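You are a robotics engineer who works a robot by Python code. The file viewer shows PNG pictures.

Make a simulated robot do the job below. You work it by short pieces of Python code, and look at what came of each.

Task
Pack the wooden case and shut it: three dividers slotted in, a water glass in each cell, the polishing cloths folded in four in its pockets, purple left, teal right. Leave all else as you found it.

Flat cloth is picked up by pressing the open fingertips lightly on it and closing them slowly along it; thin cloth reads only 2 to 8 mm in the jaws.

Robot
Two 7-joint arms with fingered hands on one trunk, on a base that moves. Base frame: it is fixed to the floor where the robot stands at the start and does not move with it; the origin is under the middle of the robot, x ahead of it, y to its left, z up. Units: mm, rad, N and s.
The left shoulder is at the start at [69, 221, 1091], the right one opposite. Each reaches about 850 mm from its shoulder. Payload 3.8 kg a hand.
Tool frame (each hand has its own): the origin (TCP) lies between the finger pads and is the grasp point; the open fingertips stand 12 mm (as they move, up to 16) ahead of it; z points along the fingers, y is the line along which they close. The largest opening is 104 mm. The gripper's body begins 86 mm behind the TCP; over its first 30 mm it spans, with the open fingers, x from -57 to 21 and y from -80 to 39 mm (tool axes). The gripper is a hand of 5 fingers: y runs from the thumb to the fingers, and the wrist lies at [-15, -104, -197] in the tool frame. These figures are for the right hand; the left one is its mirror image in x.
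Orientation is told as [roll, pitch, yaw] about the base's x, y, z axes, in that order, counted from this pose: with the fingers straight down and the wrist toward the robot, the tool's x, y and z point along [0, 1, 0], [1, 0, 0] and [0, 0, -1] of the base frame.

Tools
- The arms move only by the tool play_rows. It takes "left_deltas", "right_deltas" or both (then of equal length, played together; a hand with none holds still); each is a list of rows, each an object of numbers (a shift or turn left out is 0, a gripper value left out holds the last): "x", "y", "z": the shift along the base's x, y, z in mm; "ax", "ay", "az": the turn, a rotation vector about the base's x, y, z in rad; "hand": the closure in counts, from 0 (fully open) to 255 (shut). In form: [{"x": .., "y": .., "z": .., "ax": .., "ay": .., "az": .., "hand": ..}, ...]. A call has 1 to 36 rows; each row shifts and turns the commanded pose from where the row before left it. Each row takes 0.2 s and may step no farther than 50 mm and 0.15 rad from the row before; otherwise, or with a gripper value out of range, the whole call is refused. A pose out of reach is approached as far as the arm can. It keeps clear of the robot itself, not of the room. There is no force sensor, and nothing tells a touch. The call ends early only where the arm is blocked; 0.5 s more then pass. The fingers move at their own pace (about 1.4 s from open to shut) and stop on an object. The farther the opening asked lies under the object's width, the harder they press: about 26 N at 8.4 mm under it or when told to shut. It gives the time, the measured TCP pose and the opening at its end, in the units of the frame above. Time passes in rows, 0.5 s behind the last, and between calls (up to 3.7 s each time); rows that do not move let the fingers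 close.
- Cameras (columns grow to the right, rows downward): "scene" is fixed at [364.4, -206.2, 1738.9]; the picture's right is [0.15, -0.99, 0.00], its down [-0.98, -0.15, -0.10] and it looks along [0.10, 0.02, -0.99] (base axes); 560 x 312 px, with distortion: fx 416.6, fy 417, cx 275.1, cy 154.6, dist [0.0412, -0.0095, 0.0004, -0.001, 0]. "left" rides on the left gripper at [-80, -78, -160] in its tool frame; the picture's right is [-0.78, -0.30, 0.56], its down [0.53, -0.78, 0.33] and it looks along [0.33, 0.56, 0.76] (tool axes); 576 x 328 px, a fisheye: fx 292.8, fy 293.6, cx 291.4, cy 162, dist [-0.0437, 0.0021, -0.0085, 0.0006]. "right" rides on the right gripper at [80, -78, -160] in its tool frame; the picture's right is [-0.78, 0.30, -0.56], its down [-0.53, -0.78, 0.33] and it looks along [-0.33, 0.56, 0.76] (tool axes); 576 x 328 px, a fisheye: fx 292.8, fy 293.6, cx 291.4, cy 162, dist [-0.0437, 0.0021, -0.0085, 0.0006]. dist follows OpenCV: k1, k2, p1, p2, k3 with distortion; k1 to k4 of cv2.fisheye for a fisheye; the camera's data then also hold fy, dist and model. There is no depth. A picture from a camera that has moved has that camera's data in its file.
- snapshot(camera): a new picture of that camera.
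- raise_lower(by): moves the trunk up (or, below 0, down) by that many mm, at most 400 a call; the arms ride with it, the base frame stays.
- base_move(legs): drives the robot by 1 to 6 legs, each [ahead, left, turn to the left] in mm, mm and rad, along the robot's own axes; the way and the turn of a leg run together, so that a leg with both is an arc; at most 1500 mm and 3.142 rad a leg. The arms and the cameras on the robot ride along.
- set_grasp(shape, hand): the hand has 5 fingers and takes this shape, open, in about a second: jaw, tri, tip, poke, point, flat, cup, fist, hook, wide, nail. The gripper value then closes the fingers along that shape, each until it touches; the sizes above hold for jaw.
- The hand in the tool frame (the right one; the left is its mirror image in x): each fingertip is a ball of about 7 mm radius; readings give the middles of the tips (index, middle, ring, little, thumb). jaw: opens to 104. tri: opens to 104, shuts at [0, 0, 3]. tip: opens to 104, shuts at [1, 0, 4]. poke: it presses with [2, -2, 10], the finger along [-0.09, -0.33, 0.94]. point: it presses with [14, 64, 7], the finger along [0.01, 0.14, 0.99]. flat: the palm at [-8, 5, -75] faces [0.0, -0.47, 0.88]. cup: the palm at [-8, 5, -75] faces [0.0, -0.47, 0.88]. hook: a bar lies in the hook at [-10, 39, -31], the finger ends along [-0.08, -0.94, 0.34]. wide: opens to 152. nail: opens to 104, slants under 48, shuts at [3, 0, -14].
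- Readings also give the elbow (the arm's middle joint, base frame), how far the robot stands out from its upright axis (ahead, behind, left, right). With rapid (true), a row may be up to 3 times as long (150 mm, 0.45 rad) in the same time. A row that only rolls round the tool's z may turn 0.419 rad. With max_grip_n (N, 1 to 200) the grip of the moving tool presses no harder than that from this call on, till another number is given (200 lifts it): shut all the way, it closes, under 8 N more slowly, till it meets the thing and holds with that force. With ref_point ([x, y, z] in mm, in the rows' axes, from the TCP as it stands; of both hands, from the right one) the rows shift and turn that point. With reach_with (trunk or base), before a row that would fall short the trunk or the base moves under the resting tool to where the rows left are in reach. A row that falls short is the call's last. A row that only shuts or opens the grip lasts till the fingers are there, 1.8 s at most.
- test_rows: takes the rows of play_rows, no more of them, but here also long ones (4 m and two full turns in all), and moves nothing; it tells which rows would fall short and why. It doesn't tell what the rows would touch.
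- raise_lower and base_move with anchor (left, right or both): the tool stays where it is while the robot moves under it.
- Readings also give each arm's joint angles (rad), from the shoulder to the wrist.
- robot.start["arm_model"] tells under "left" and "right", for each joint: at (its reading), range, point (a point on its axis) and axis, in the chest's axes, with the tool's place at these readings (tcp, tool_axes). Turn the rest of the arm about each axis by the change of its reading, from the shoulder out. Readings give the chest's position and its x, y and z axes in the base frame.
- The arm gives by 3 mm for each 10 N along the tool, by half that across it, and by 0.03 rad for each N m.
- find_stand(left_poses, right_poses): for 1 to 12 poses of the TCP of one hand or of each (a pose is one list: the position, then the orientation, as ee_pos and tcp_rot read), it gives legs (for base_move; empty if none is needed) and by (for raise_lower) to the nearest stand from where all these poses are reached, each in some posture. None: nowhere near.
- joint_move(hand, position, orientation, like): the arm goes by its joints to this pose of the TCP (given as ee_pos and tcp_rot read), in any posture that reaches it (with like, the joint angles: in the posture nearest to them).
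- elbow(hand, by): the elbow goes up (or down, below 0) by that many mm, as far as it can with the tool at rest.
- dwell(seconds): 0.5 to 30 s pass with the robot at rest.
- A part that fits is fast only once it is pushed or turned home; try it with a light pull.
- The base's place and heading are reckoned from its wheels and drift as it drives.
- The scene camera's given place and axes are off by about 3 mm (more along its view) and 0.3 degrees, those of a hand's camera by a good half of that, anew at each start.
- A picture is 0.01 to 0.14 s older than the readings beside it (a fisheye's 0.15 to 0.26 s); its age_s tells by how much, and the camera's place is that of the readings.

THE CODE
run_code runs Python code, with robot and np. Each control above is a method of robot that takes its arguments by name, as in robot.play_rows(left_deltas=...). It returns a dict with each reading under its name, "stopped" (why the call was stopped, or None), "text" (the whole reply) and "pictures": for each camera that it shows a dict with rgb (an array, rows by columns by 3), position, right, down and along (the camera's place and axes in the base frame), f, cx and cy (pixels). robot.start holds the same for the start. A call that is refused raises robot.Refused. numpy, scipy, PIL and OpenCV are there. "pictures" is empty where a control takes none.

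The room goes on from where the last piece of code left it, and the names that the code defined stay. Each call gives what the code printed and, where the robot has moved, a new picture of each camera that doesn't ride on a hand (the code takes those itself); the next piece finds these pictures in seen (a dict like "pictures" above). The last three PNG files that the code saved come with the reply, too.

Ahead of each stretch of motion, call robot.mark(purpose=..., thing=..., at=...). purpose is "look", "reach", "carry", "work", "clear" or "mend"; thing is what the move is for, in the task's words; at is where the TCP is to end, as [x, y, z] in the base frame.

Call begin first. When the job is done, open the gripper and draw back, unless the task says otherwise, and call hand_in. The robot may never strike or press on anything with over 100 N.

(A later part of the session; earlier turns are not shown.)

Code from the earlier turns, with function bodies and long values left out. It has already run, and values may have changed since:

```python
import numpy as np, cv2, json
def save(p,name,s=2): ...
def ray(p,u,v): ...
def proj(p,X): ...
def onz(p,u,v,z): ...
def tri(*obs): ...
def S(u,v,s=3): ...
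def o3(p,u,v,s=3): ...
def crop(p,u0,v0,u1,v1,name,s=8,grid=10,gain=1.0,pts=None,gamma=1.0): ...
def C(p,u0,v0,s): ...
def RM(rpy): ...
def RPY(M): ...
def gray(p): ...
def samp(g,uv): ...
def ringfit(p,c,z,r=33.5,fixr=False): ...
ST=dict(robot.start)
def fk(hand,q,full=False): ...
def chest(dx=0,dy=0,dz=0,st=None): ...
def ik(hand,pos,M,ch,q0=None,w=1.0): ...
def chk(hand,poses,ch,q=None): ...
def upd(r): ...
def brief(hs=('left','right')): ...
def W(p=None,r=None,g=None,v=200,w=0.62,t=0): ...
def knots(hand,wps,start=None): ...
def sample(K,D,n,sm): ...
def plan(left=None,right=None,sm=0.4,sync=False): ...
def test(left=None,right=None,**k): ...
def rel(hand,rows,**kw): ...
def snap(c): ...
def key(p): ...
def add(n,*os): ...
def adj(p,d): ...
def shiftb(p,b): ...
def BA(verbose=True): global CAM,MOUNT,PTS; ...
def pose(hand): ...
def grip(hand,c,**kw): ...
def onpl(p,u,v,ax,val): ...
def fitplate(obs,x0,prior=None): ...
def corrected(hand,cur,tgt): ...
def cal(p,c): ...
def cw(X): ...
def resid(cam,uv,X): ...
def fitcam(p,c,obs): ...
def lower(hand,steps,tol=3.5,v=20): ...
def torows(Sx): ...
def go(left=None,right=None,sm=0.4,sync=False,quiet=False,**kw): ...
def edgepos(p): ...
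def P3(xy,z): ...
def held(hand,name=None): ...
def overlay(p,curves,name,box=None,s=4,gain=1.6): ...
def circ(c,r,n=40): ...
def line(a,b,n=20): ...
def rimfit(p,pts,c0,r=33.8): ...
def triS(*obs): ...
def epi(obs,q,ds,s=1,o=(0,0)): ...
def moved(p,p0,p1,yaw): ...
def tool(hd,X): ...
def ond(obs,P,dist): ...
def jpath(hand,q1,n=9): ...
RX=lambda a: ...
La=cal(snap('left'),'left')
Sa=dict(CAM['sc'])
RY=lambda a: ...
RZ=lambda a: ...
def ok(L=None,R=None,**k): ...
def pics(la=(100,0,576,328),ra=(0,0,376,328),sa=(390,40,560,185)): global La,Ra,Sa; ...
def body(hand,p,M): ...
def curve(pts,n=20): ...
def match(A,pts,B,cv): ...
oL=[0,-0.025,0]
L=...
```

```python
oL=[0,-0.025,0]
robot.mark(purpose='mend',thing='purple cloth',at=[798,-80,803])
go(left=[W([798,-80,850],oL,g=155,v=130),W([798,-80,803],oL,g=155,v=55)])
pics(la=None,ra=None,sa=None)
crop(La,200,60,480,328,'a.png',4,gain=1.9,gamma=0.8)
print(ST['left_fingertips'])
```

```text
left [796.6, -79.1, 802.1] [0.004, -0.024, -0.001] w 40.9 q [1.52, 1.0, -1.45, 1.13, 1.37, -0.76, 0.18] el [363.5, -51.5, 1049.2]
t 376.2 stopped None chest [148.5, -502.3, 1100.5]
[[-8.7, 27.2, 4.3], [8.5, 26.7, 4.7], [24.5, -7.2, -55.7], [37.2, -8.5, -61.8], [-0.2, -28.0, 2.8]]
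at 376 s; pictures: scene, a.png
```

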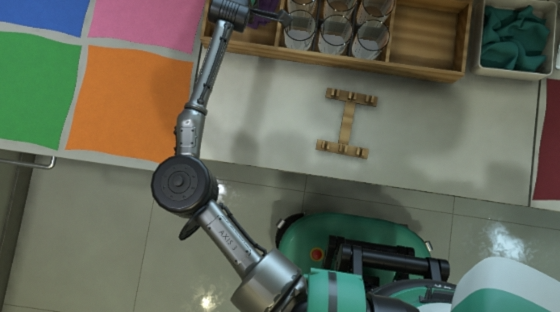

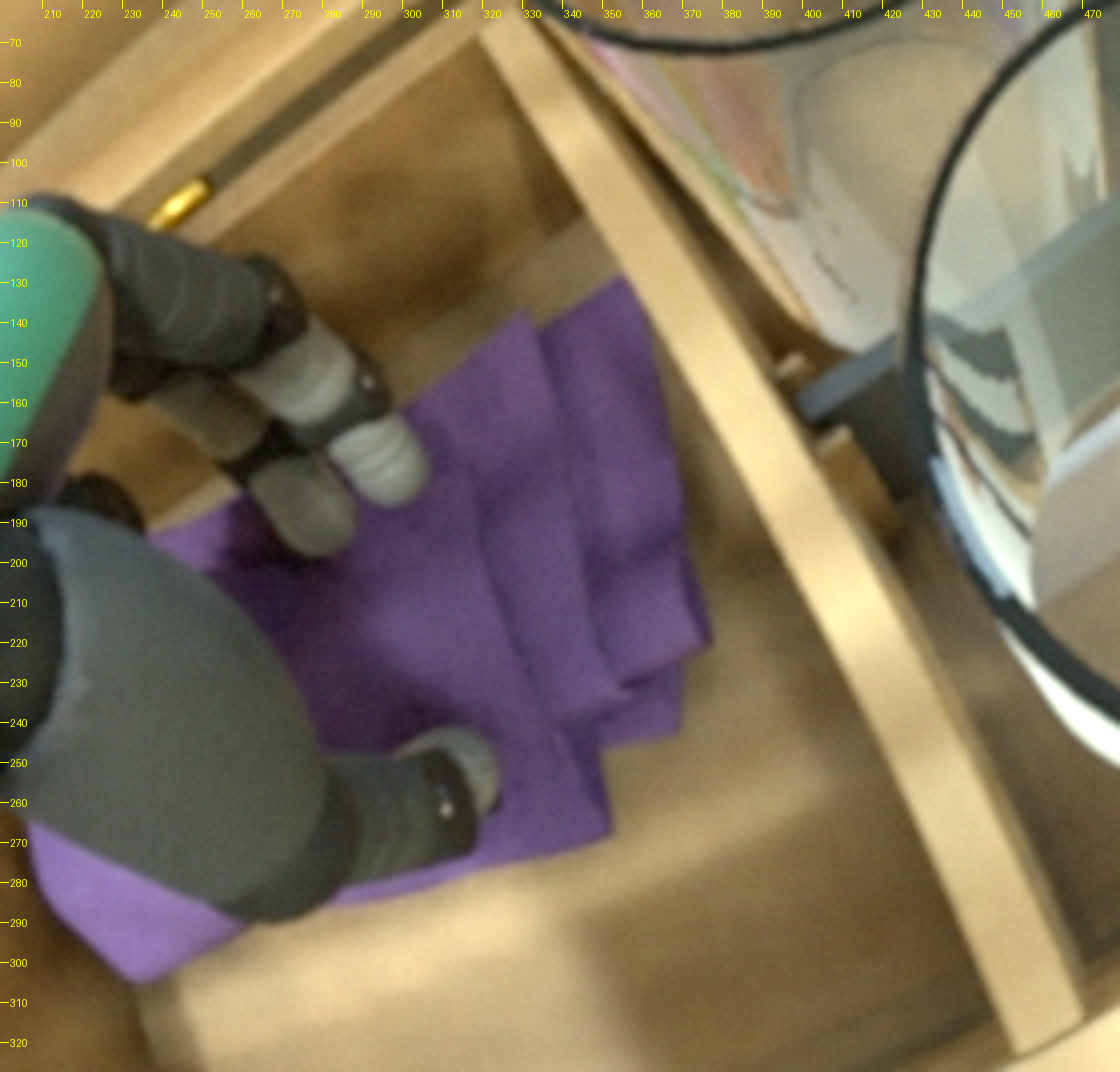

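```python
for p in [(352,268),(350,247),(368,243),(355,129),(376,220)]: print(p,onz(La,*p,788).round(0))
go(left=[W([798,-80,798.5],oL,g=155,v=20)])
print(ST['left_fingertips'])
```

```text
(352, 268) [749. -97. 788.]
(350, 247) [ 762. -101.  788.]
(368, 243) [ 758. -112.  788.]
(355, 129) [ 835. -139.  788.]
(376, 220) [ 769. -123.  788.]
left [796.2, -79.4, 801.2] [0.003, -0.028, 0.002] w 39.7 q [1.52, 1.0, -1.45, 1.13, 1.36, -0.76, 0.19] el [363.5, -51.5, 1049.2]
t 377.1 stopped None chest [147.4, -504.5, 1098.9]
[[-8.7, 27.2, 4.3], [9.4, 26.8, 4.7], [24.5, -7.2, -55.7], [37.2, -8.5, -61.8], [1.6, -28.1, 3.2]]
at 377 s; pictures: scene
```

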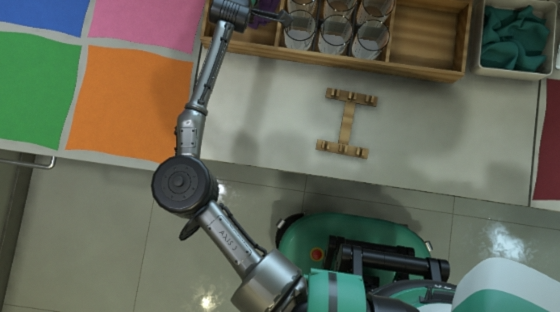

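```python
L=[W([771,-80,798],oL,g=60,t=1.9),W([771,-80,798],oL,g=60,t=0.3),W([771,-78,835],oL,g=66,v=70),W([745,-62,905],oL,g=112,v=140)]
go(left=L)
pics(la=None,ra=None,sa=None)
crop(La,230,90,450,310,'a.png',5,gain=1.9,gamma=0.85)
crop(Sa,200,0,300,60,'s.png',10,gain=2.0,gamma=0.8)
```

```text
left [743.5, -62.6, 904.0] [-0.006, -0.02, 0.0] w 57.4 q [1.66, 1.24, -1.39, 1.44, 1.39, -0.98, 0.23] el [311.7, -14.6, 1080.1]
t 381.5 stopped None chest [148.2, -504.9, 1098.4]
at 381 s; pictures: scene, a.png, s.png
```

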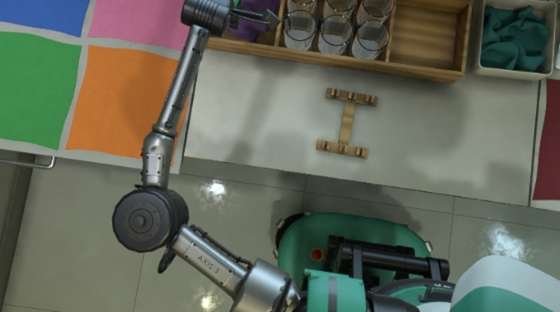

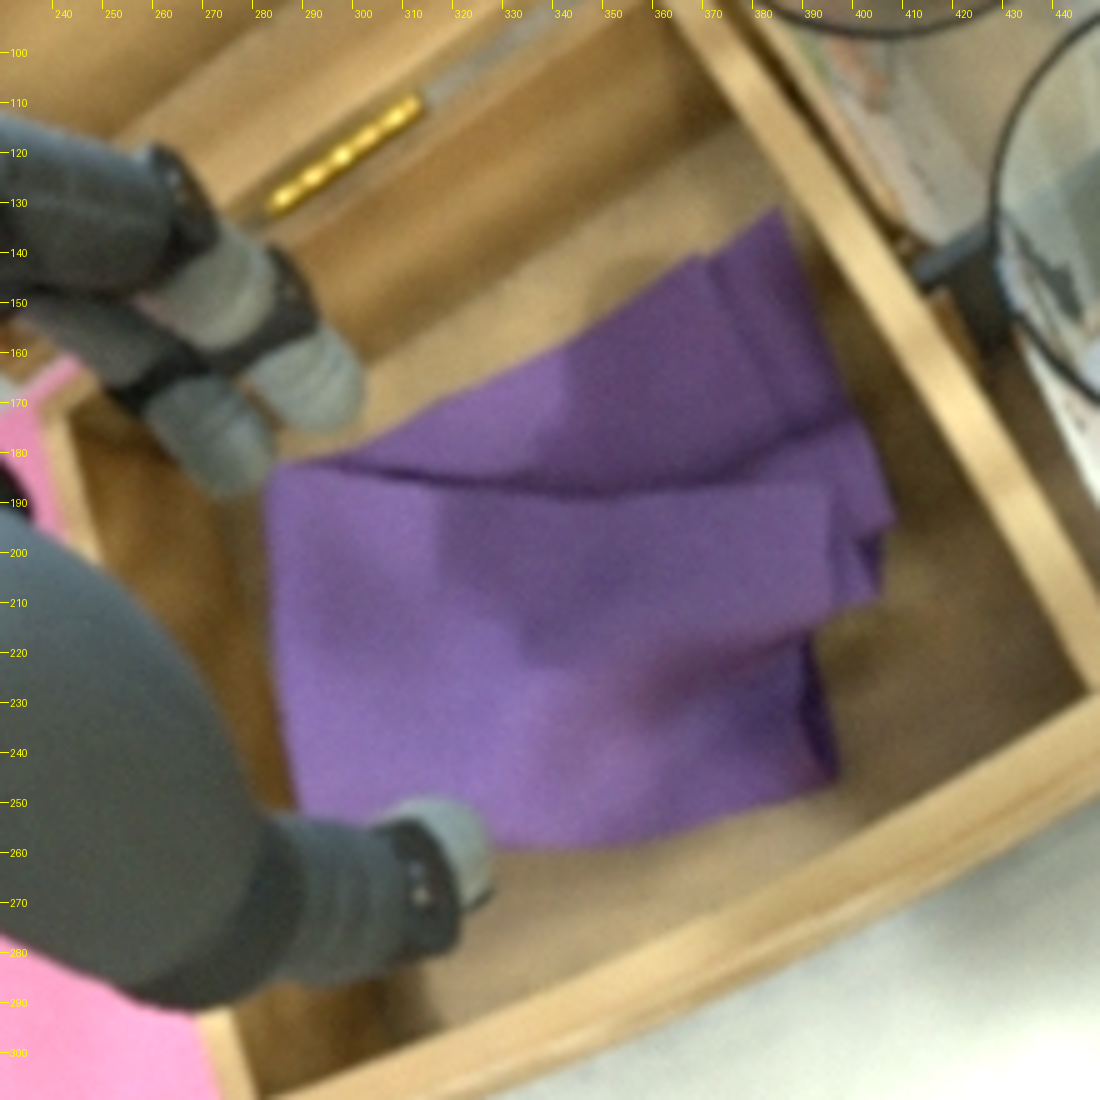

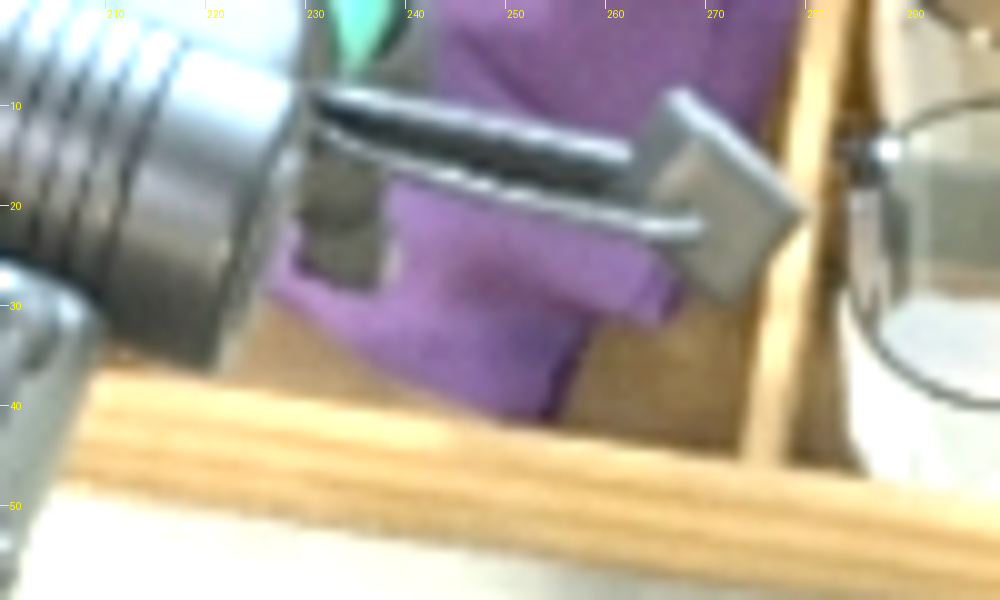

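```python
ims=[cal(snap('left'),'left') for _ in range(4)]
La=dict(ims[0]); La['rgb']=np.mean([i['rgb'] for i in ims],0).astype(np.uint8)
def enh(p,u0,v0,u1,v1,name,s=10,lo=2,hi=99.5,ch=None):
    a=p['rgb'][v0:v1,u0:u1].astype(float)
    pur=(a[...,2]>a[...,1]*1.15) if ch is None else ch(a)
    g=a.mean(2); l,h_=np.percentile(g[pur],[lo,hi])
    q=dict(p); b=np.clip((p['rgb'].astype(float).mean(2)-l*0.8)/(h_-l*0.8),0,1)*255
    q['rgb']=np.repeat(b[...,None],3,2).astype(np.uint8); crop(q,u0,v0,u1,v1,name,s)
enh(La,275,120,420,270,'a.png',8)
for p in [(283,183),(300,182),(345,188),(395,186),(397,212),(390,218),(397,245),(360,258),(328,259),(290,250),(406,208),(408,193),(402,173),(385,131),(370,140),(343,158),(315,172)]: print(p,onz(La,*p,786).round(0),onz(La,*p,805).round(0))
```

```text
(283, 183) [850.  -0. 786.] [837. -10. 805.]
(300, 182) [838. -22. 786.] [825. -30. 805.]
(345, 188) [800. -69. 786.] [790. -74. 805.]
(395, 186) [ 772. -117.  786.] [ 764. -119.  805.]
(397, 212) [ 747. -107.  786.] [ 741. -109.  805.]
(390, 218) [745. -98. 786.] [ 740. -101.  805.]
(397, 245) [718. -93. 786.] [714. -96. 805.]
(360, 258) [724. -54. 786.] [719. -60. 805.]
(328, 259) [738. -21. 786.] [733. -30. 805.]
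(290, 250) [768.  19. 786.] [760.   8. 805.]
(406, 208) [ 746. -117.  786.] [ 740. -118.  805.]
(408, 193) [ 758. -126.  786.] [ 751. -127.  805.]
(402, 173) [ 780. -130.  786.] [ 772. -131.  805.]
(385, 131) [ 832. -138.  786.] [ 821. -138.  805.]
(370, 140) [ 833. -118.  786.] [ 822. -120.  805.]
(343, 158) [833. -81. 786.] [821. -86. 805.]
(315, 172) [838. -44. 786.] [826. -51. 805.]
at 381 s; pictures: a.png
```

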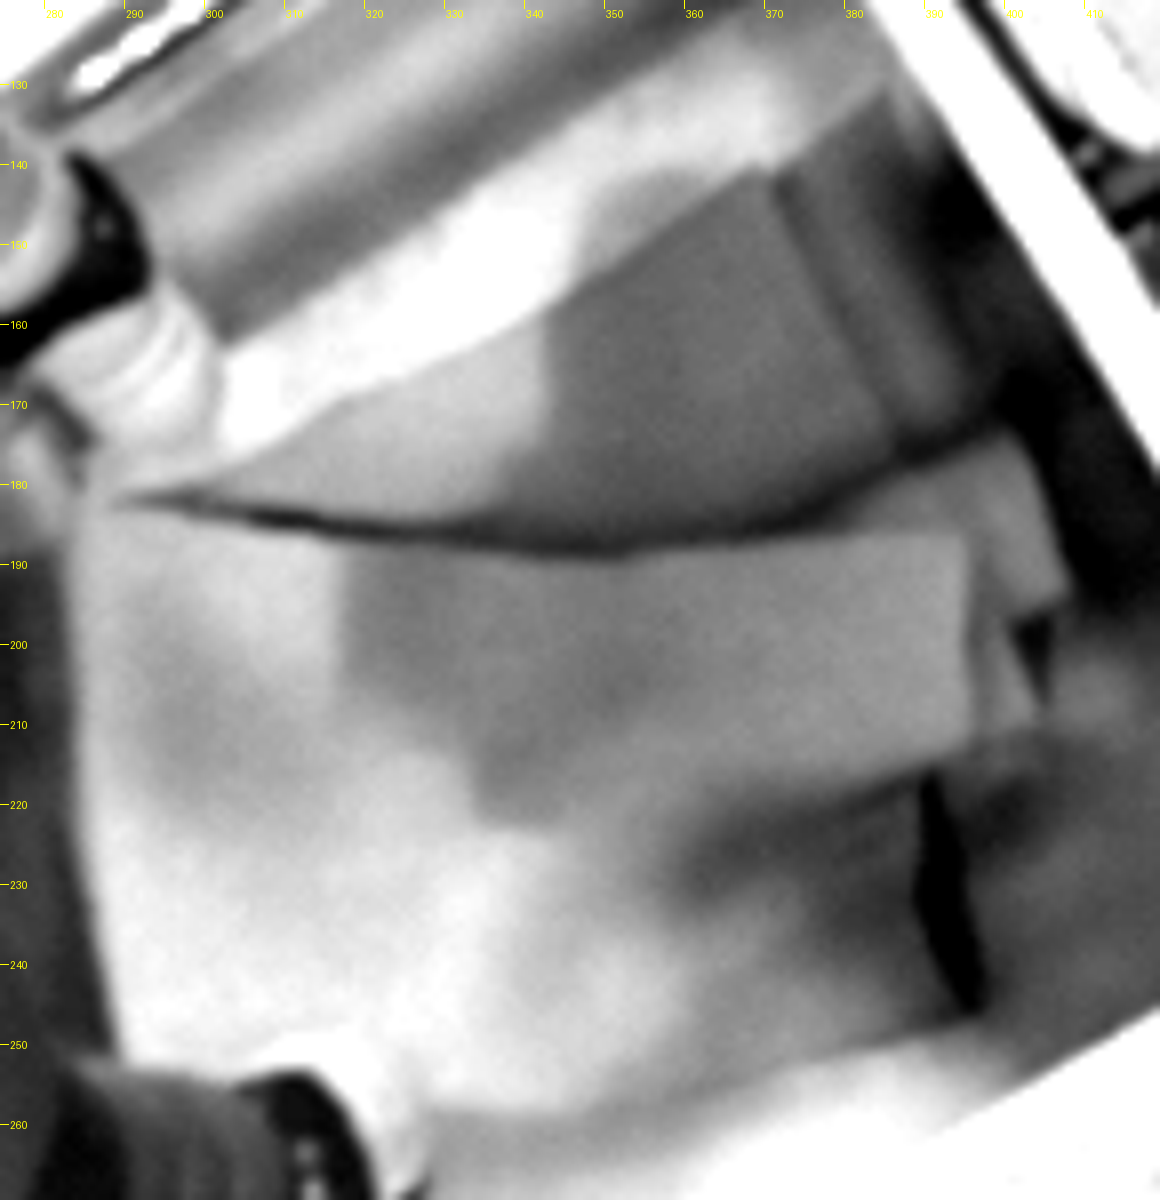

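```python
Lp=La
robot.mark(purpose='mend',thing='purple cloth',at=[788,-85,805])
go(left=[W([790,-85,858],[0,0.25,0],g=150,v=120)])
def avg(cam,n=4):
    ims=[snap(cam) for _ in range(n)]
    if cam=='scene': p=dict(CAM['sc'])
    else: p=dict(cal(ims[0],cam))
    p['rgb']=np.mean([i['rgb'] for i in ims],0).astype(np.uint8); return p
La=avg('left')
crop(La,220,130,430,328,'a.png',5,gain=2.1,gamma=0.85)
enh(La,250,150,420,328,'b.png',6)
print(ST['left_fingertips'])
```

```text
left [790.5, -85.1, 855.9] [-0.006, 0.251, -0.002] w 40.2 q [1.69, 0.8, -1.45, 0.82, 1.49, -1.18, 0.02] el [408.4, -92.1, 1075.5]
t 383.0 stopped None chest [148.5, -503.5, 1098.4]
[[-9.2, 28.4, 3.7], [8.4, 28.7, 4.2], [25.1, -7.2, -54.5], [37.2, -8.5, -61.8], [-0.6, -28.3, 2.8]]
at 383 s; pictures: scene, a.png, b.png
```

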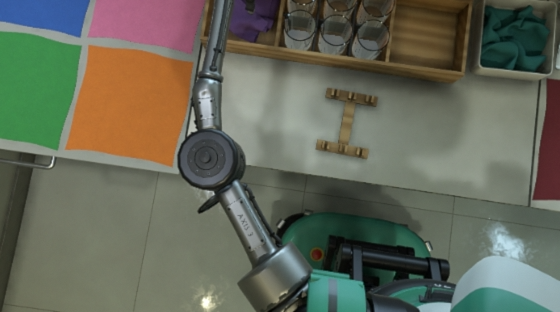

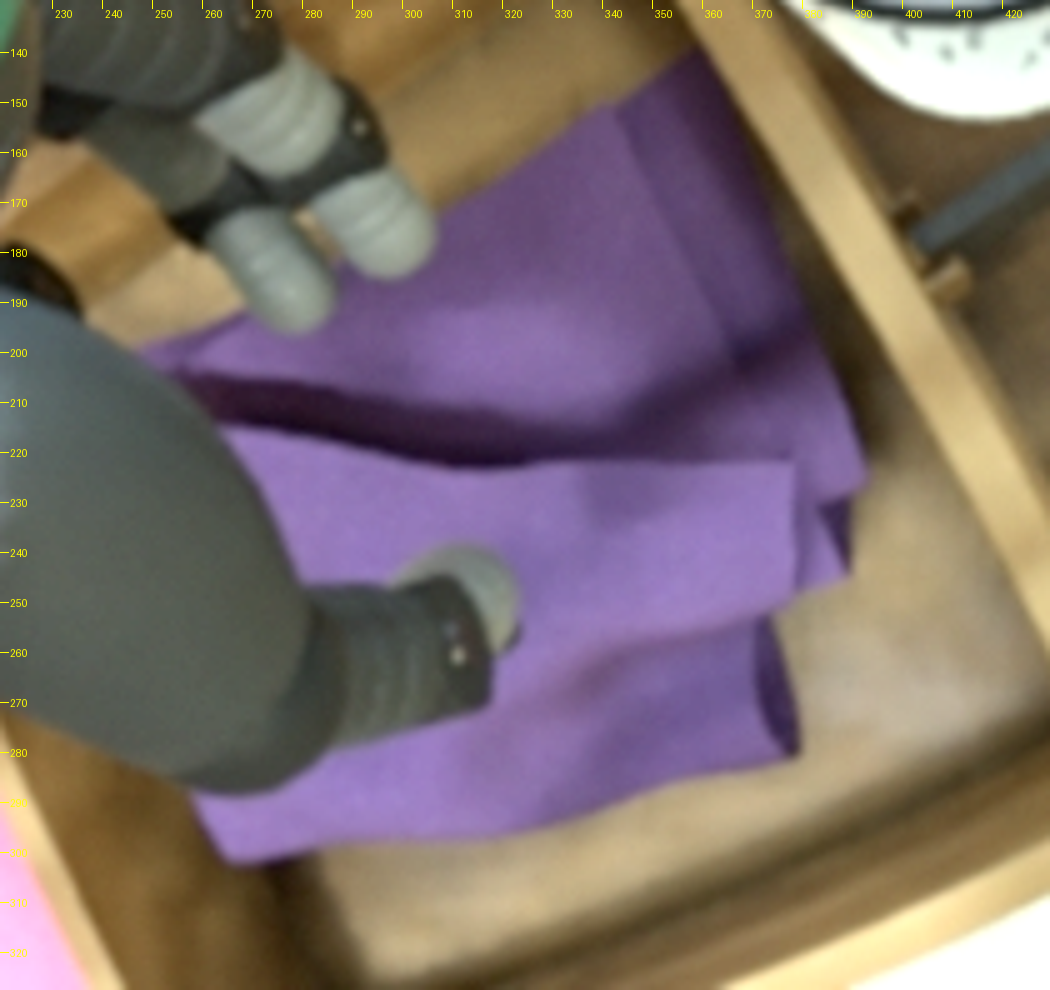

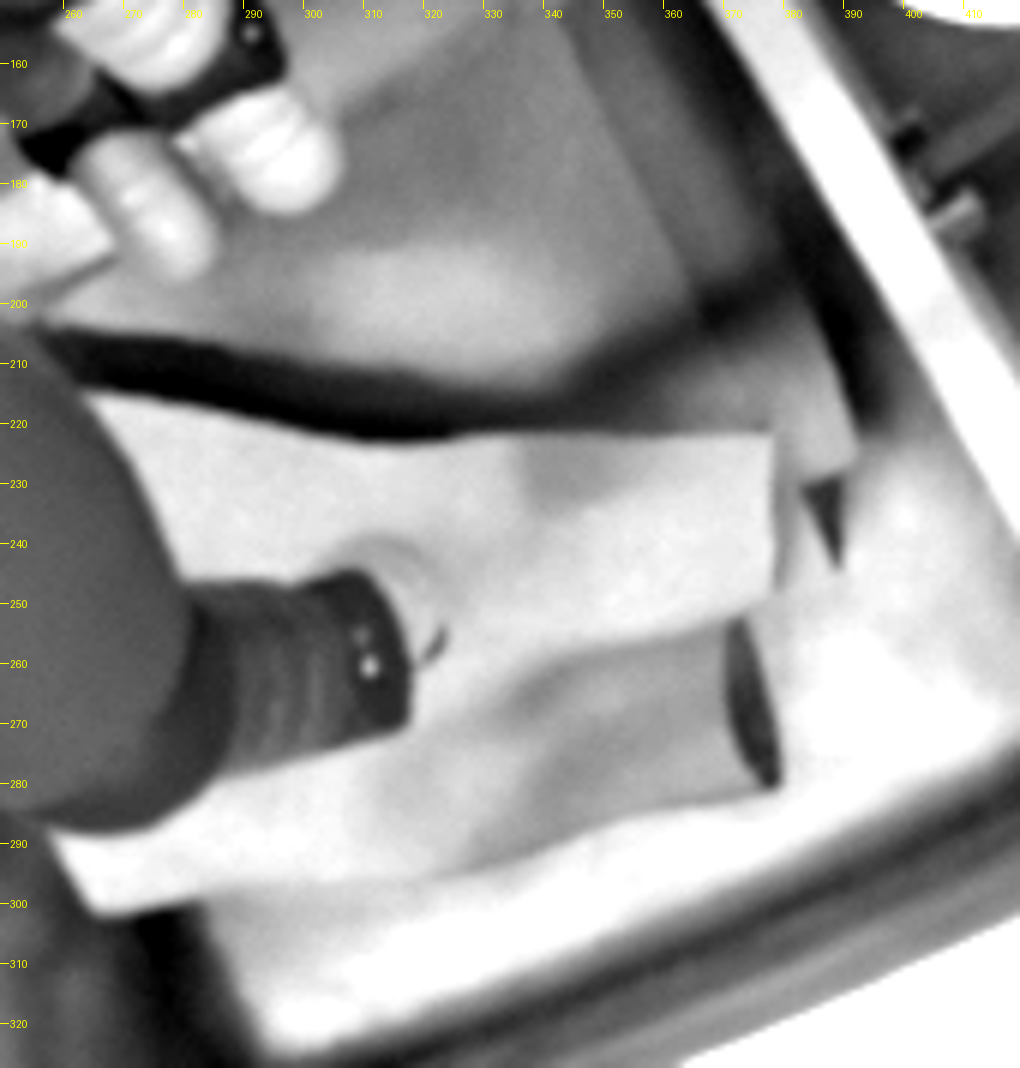

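```python
for nm,a,b in [('L4 corner',(395,186),(378,222)),('L4 step',(396,211),(378,249)),('outer spine',(397,246),(379,281)),('inner spine',(405,209),(390,244)),('inner ruck L2',(408,193),(393,226)),('L3 corner',(370,140),(341,150)),('L2 corner',(385,131),(358,139))]:
    print(nm,tri((Lp,*a),(La,*b)))
cv=curve([(295,182),(310,185),(330,188),(350,190),(370,187),(395,186)])
E=match(La,[(265,215),(285,218),(300,222),(315,224),(335,222),(355,222)],Lp,cv)
Sa=avg('scene'); crop(Sa,210,0,300,60,'s.png',12,gain=2.0,gamma=0.8)
```

```text
L4 corner (array([ 760.6, -119.9,  813.9]), [0.2, 0.2])
L4 step (array([ 742.1, -109. ,  806.5]), [0.2, 0.2])
outer spine (array([716. , -93.4, 790.4]), [0.1, 0.1])
inner spine (array([ 740.9, -117.3,  800.4]), [0.5, 0.5])
inner ruck L2 (array([ 752.2, -126.6,  802.4]), [0.2, 0.2])
L3 corner (array([ 829.9, -118.3,  791.9]), [0.3, 0.3])
L2 corner (array([ 829.4, -136.7,  791.6]), [1.2, 1.2])
(265, 215) [809. -42. 823.] 0.0 [305. 184.]
(285, 218) [799. -55. 818.] 0.2 [321. 187.]
(300, 222) [790. -66. 819.] 0.2 [333. 188.]
(315, 224) [783. -76. 818.] 0.2 [345. 190.]
(335, 222) [777. -90. 813.] 0.0 [361. 188.]
(355, 222) [ 769. -105.  814.] 0.4 [378. 187.]
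at 383 s; pictures: s.png
```

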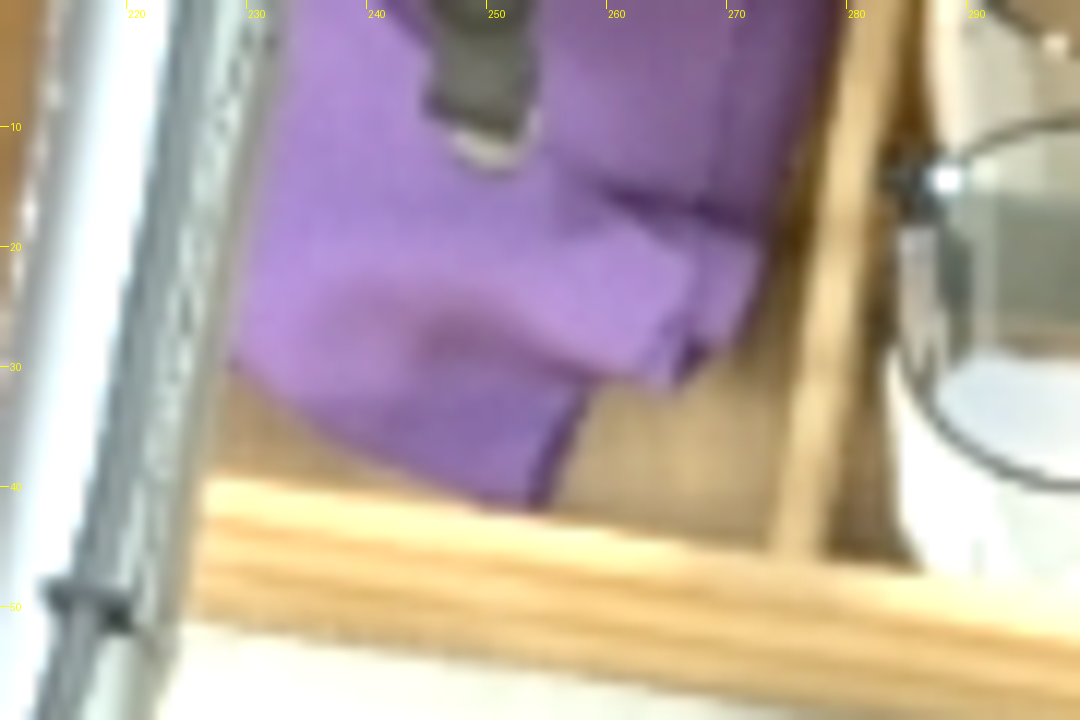

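```python
oE=[0,0.25,-0.33]
L=[W([768,-74,835],oE,g=96,v=80,t=0.7),W([767.5,-73.7,818],oE,g=96,v=45),W([753.5,-69.6,817.5],oE,g=140,t=0.9),W([752,-69.5,830],oE,g=169,t=0.8)]
if ok(L+[W([768.5,-75,826.6],oE),W([810,-70,826],[0,0.1,0.1])],None):
    go(left=L)
    La=avg('left'); crop(La,220,110,430,310,'a.png',5,gain=2.1,gamma=0.85)
```

```text
left [753.9, -67.9, 827.6] [0.002, 0.254, -0.329] w 35.6 q [1.58, 0.93, -1.37, 0.95, 1.58, -1.17, -0.35] el [382.0, -68.3, 1060.4]
t 386.8 stopped None chest [148.4, -503.5, 1098.4]
at 387 s; pictures: scene, a.png
```

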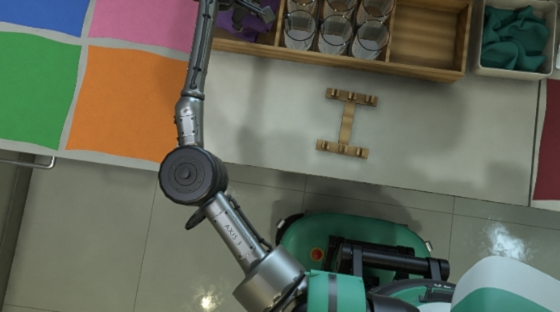

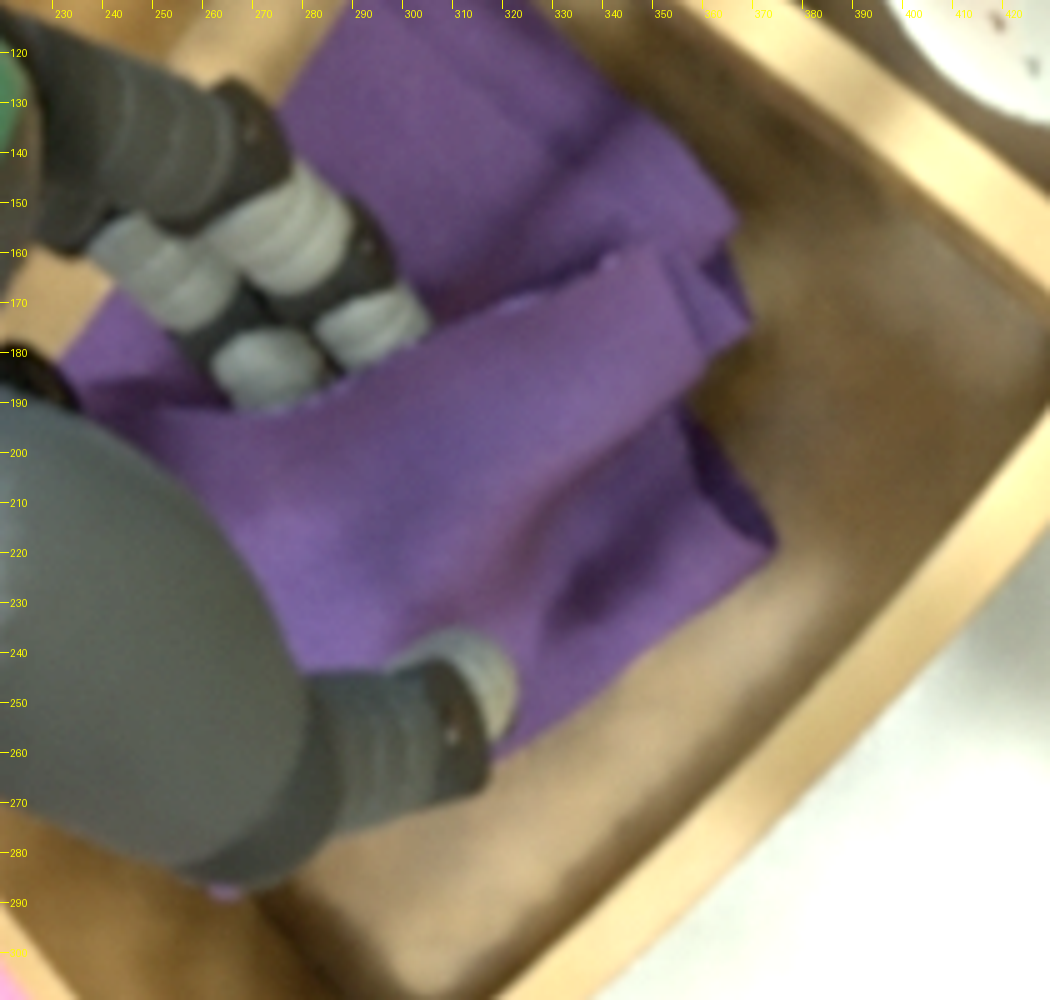

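```python
L=[W([753,-69,824],oE,g=178,t=0.4),W([766,-74,821.5],oE,g=255,t=1.2),W([766,-74,821.5],oE,g=255,t=0.4)]
go(left=L,max_grip_n=15)
print(ST['left_fingertips'])
La=avg('left'); crop(La,220,110,430,310,'a.png',5,gain=2.1,gamma=0.85)
```

```text
left [766.8, -75.1, 822.1] [0.002, 0.254, -0.329] w 0.1 q [1.58, 0.86, -1.36, 0.85, 1.58, -1.16, -0.38] el [395.5, -79.6, 1056.2]
t 390.0 stopped None chest [148.5, -503.5, 1098.4]
[[-9.9, 3.1, 4.3], [6.6, 2.4, 4.0], [23.7, -6.8, -61.4], [35.9, -7.4, -66.9], [0.2, -7.2, 4.5]]
at 390 s; pictures: scene, a.png
```

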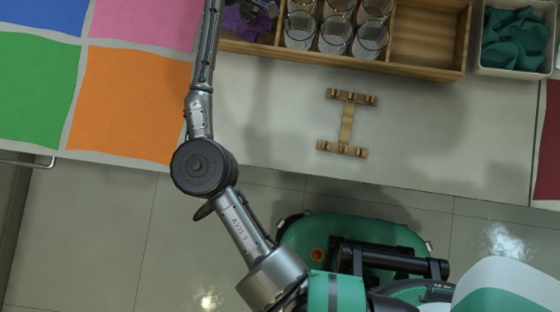

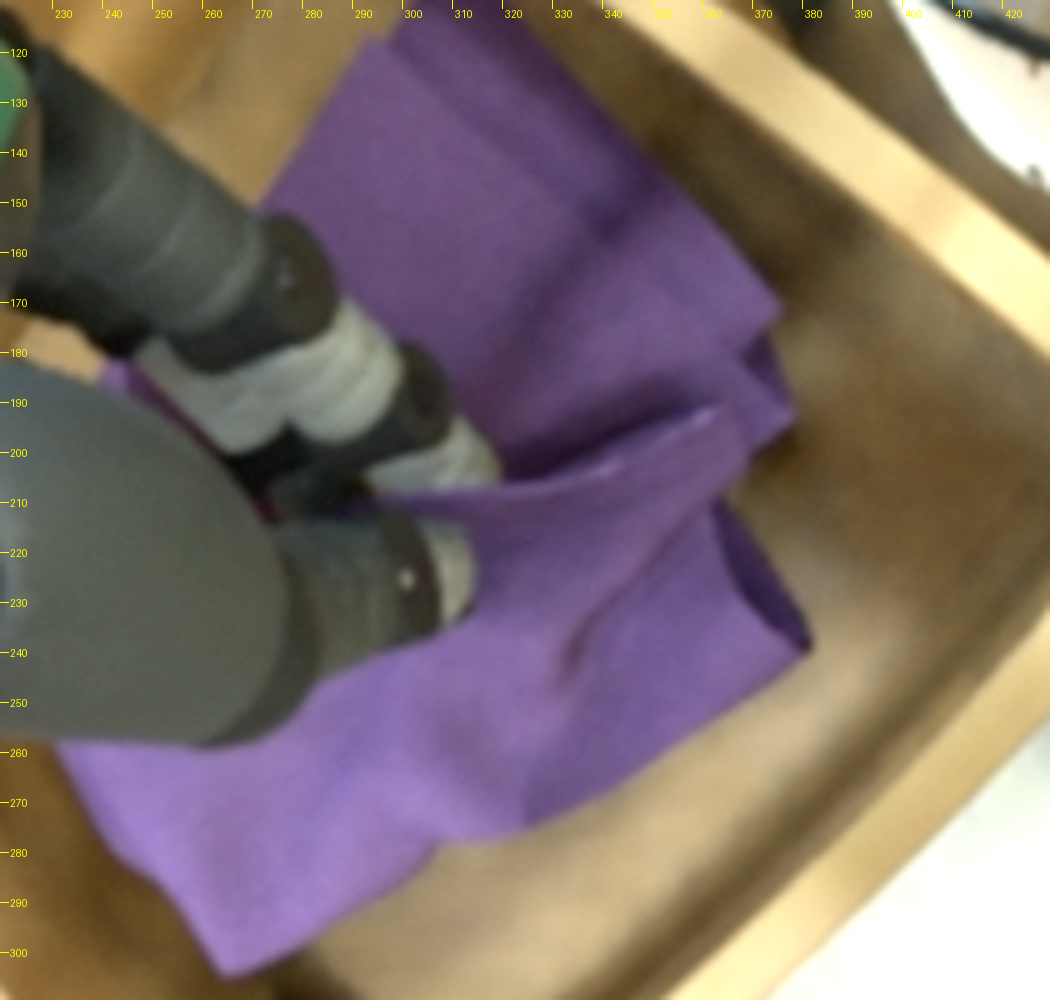

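```python
L=[W([775,-80,836],[0,0.25,-0.25],v=50),W([800,-90,836],[0,0.15,0.0],v=55),W([816,-94,820],[0,0.05,0.15],v=45)]
if ok(L,None):
    go(left=L)
    La=avg('left'); crop(La,220,130,430,328,'a.png',5,gain=2.1,gamma=0.85)
    Sa=avg('scene'); crop(Sa,210,0,300,60,'s.png',12,gain=2.0,gamma=0.8)
```

```text
left [816.7, -92.4, 821.9] [-0.001, 0.052, 0.145] w 0.1 q [1.6, 0.87, -1.47, 1.01, 1.3, -0.91, 0.35] el [391.6, -77.2, 1058.0]
t 392.2 stopped None chest [147.7, -504.4, 1098.9]
at 392 s; pictures: scene, a.png, s.png
```

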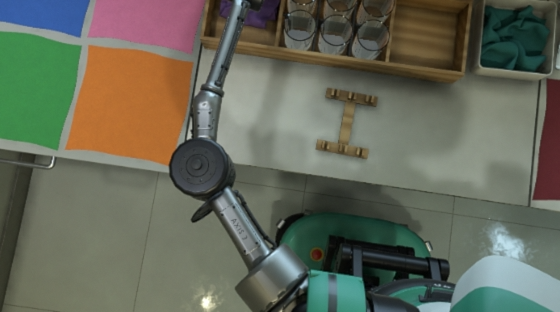

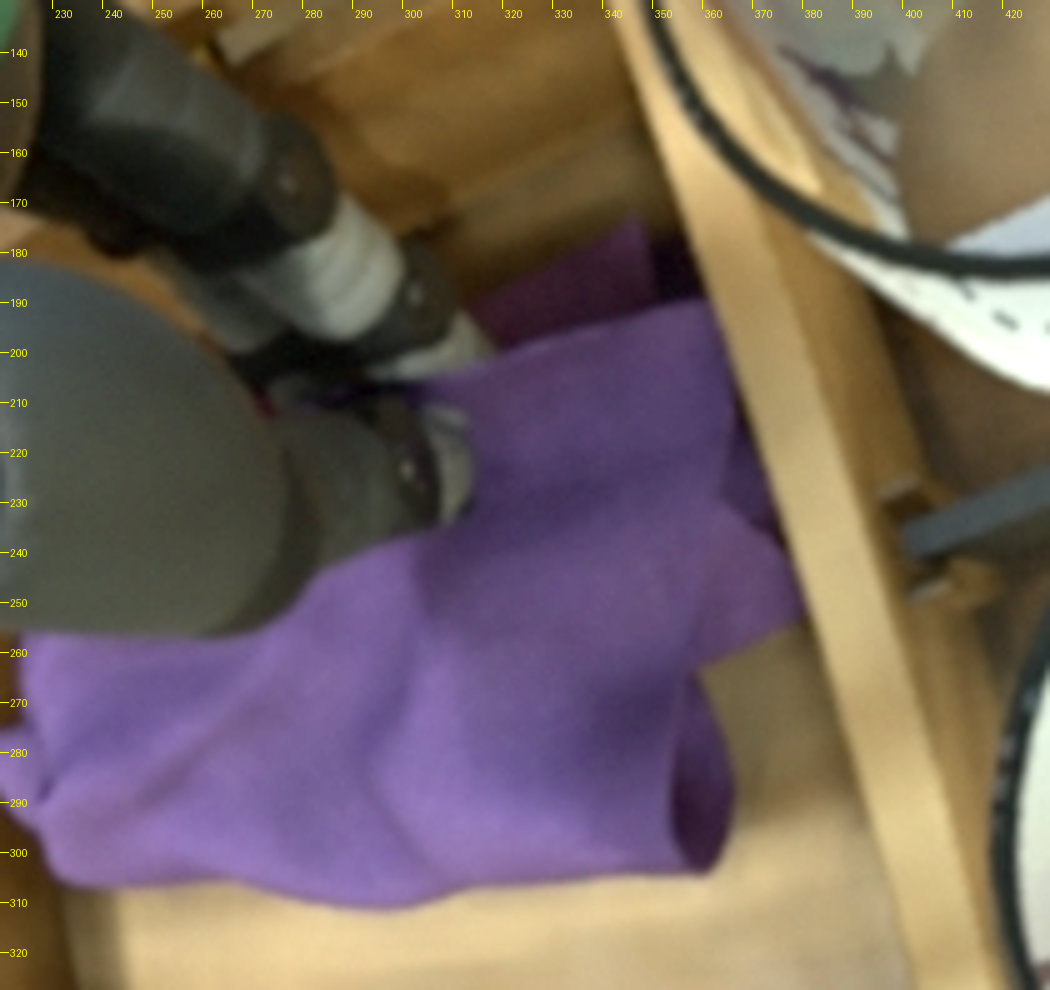

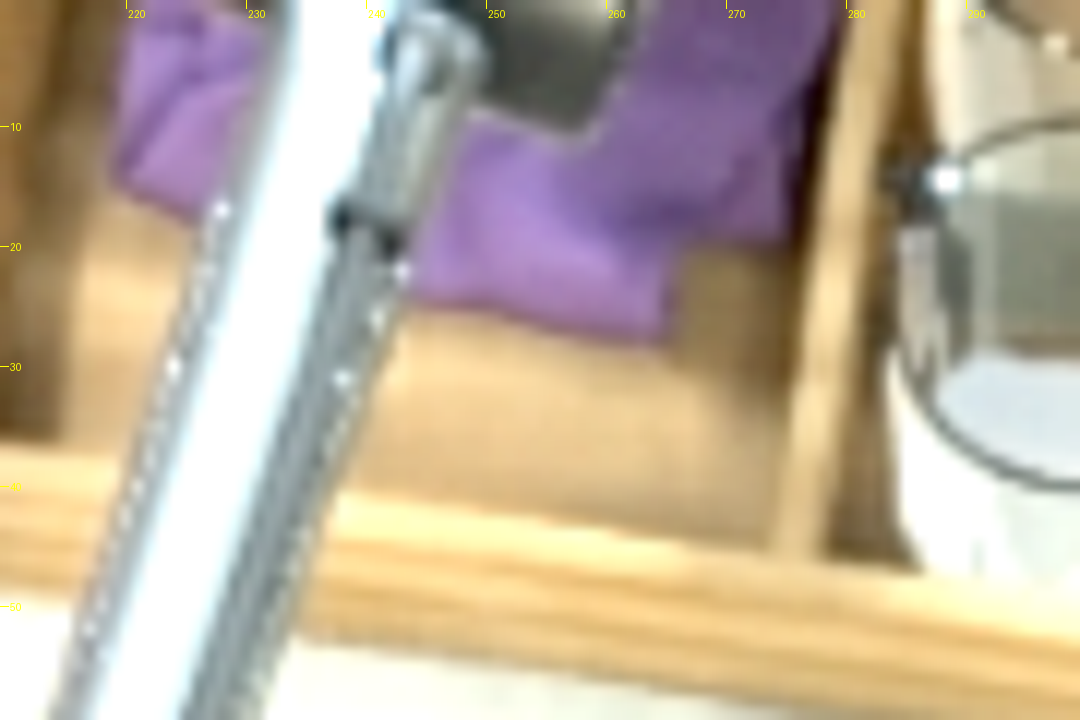

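```python
for p in [(347,173),(360,304),(381,254),(230,305),(360,190),(295,311)]: print(p,onz(La,*p,792).round(0),onz(La,*p,810).round(0))
Lq=La
L=[W([817,-94,818],[0,0.05,0.15],g=200,t=0.6),W([817,-93,850],[0,0.05,0.1],g=190,v=60),W([780,-80,885],[0,0.05,0],g=150,v=120)]
go(left=L)
La=avg('left'); crop(La,230,110,430,310,'a.png',5,gain=2.1,gamma=0.85); enh(La,250,120,420,290,'b.png',6)
Sa=avg('scene'); crop(Sa,210,0,300,60,'s.png',12,gain=2.0,gamma=0.8)
```

```text
(347, 173) [ 840. -126.  792.] [ 832. -131.  810.]
(360, 304) [ 747. -109.  792.] [ 748. -116.  810.]
(381, 254) [ 776. -132.  792.] [ 774. -137.  810.]
(230, 305) [767.  10. 792.] [766.  -8. 810.]
(360, 190) [ 824. -131.  792.] [ 818. -136.  810.]
(295, 311) [752. -57. 792.] [753. -69. 810.]
left [779.7, -82.2, 883.2] [0.002, 0.046, 0.001] w 40.4 q [1.68, 1.05, -1.44, 1.22, 1.4, -1.01, 0.2] el [357.1, -42.8, 1077.7]
t 395.5 stopped None chest [147.5, -504.5, 1099.3]
at 396 s; pictures: scene, a.png, b.png, s.png
```

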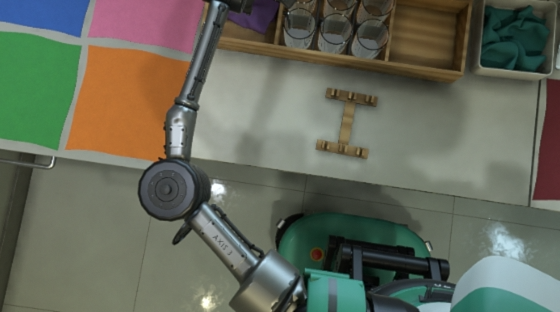

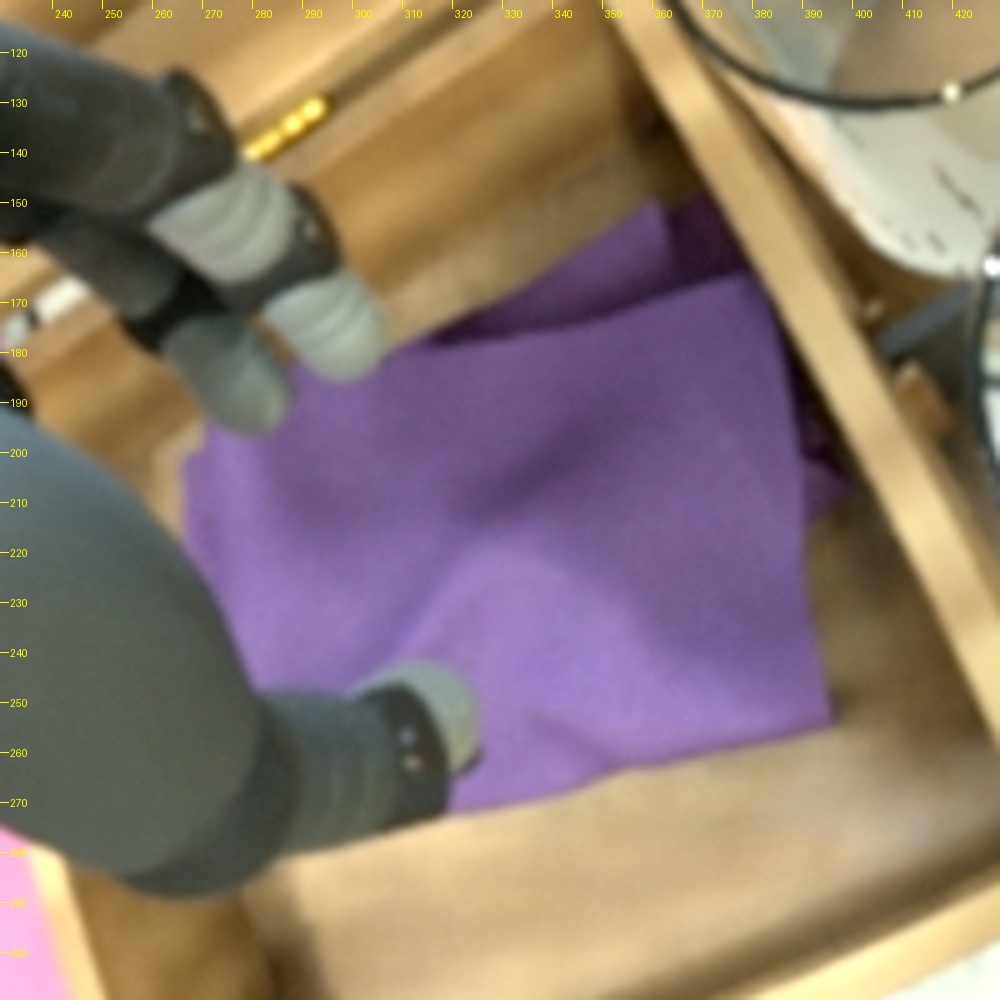

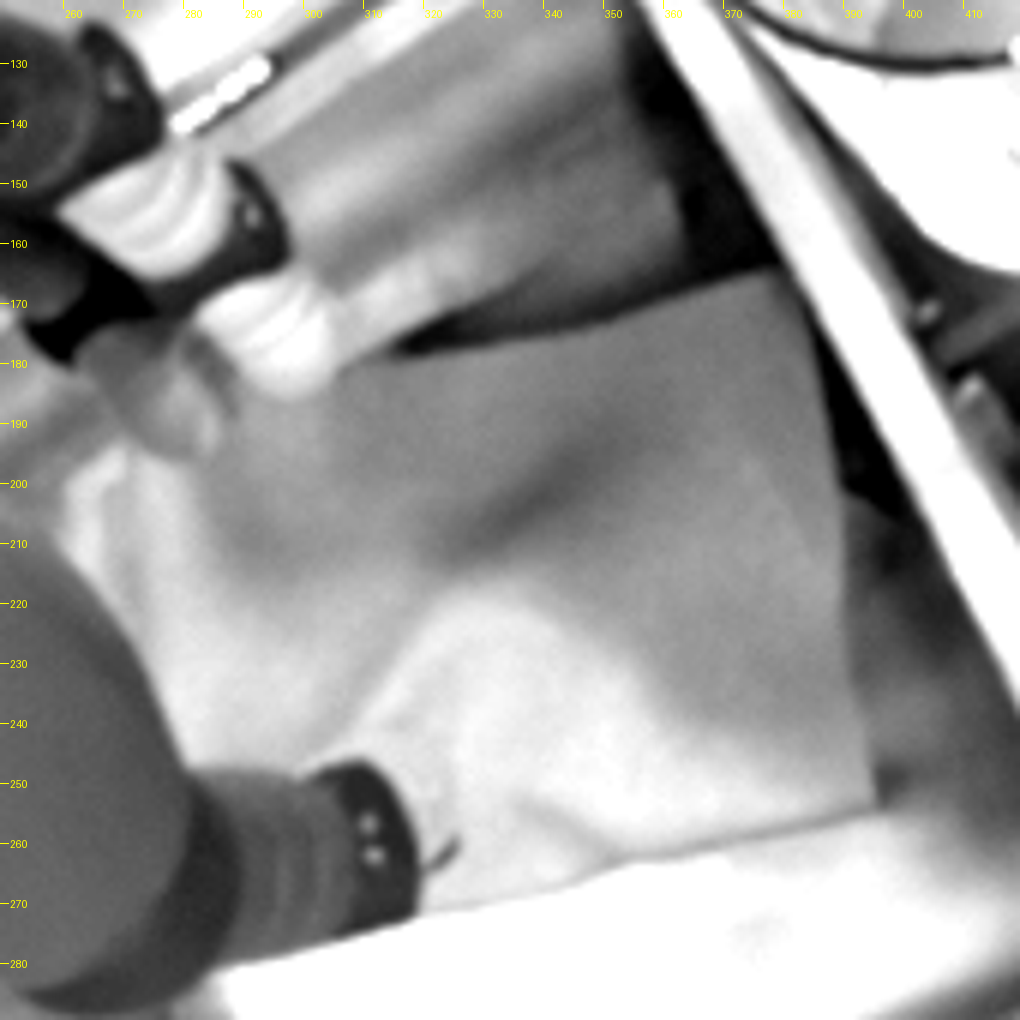

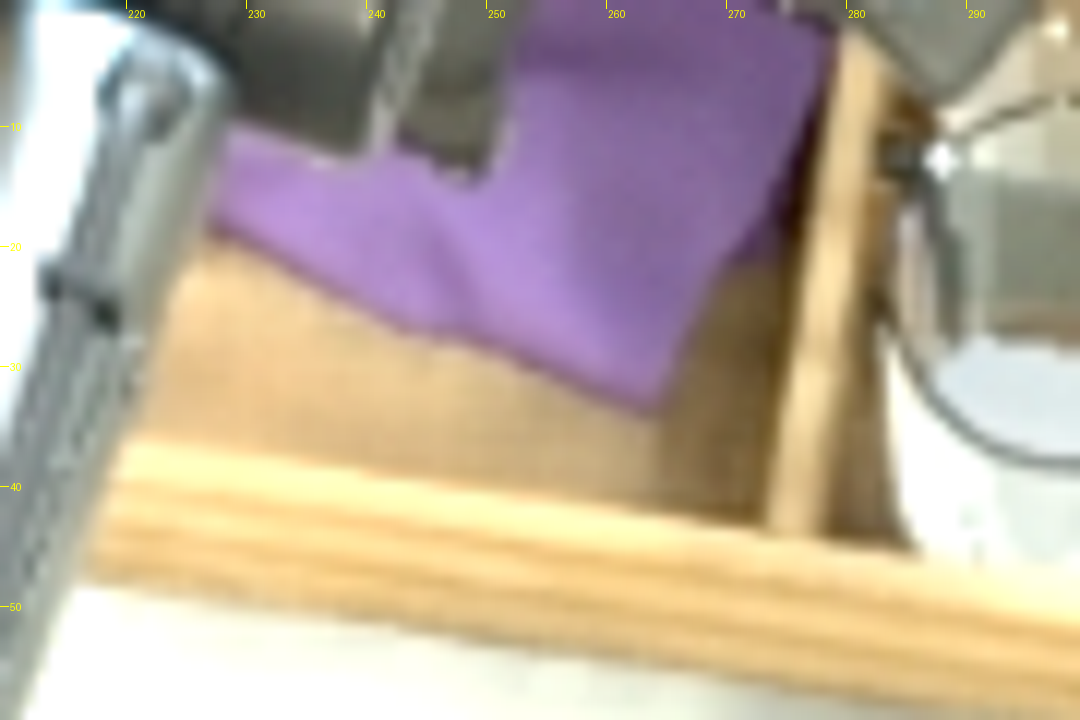

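```python
for nm,p in [('L3c',(360,150)),('L2c',(372,148)),('L4c',(378,164)),('L4e',(348,173)),('L4e2',(315,178)),('outer sp',(396,254)),('outer sp2',(353,263)),('outer sp3',(320,272)),('inner sp',(399,208)),('inner sp2',(391,213)),('farL',(266,202)),('valley',(340,201))]: print(nm,onz(La,*p,790).round(0),onz(La,*p,810).round(0))
print(tri((La,360,150),(Lq,347,173)), triS((La,396,254),(Sa,264,34)))
```

```text
L3c [ 843. -125.  790.] [ 833. -128.  810.]
L2c [ 838. -136.  790.] [ 828. -138.  810.]
L4c [ 820. -134.  790.] [ 811. -136.  810.]
L4e [ 829. -103.  790.] [ 820. -108.  810.]
L4e2 [845. -70. 790.] [834. -77. 810.]
outer sp [ 737. -111.  790.] [ 735. -115.  810.]
outer sp2 [748. -71. 790.] [745. -78. 810.]
outer sp3 [754. -36. 790.] [751. -46. 810.]
inner sp [ 772. -131.  790.] [ 767. -134.  810.]
inner sp2 [ 772. -123.  790.] [ 767. -126.  810.]
farL [853.  -4. 790.] [841. -16. 810.]
valley [808. -84. 790.] [801. -90. 810.]
(array([ 839.7, -126. ,  794.5]), [1.0, 1.0]) (array([ 735.7, -113.1,  800.4]), [0.2, 0.2])
at 396 s; pictures: none, as the robot has not moved
```

```python
oL=[0,-0.025,0]
robot.mark(purpose='mend',thing='purple cloth',at=[803,-30,799])
go(left=[W([803,-30,845],oL,g=172,v=110),W([803,-30,799.5],oL,g=172,v=50)])
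La=avg('left'); crop(La,230,110,450,328,'a.png',5,gain=2.1,gamma=0.85)
print(ST['left_fingertips'])
```

```text
left [804.2, -29.1, 804.1] [-0.002, -0.028, 0.0] w 33.6 q [1.52, 0.96, -1.43, 0.92, 1.54, -0.76, -0.07] el [375.2, -58.9, 1048.1]
t 398.0 stopped None chest [146.0, -503.7, 1098.2]
[[-8.1, 22.4, 3.9], [8.5, 23.1, 3.6], [25.4, -6.9, -55.6], [36.5, -7.6, -61.2], [0.2, -24.3, 3.2]]
at 398 s; pictures: scene, a.png
```

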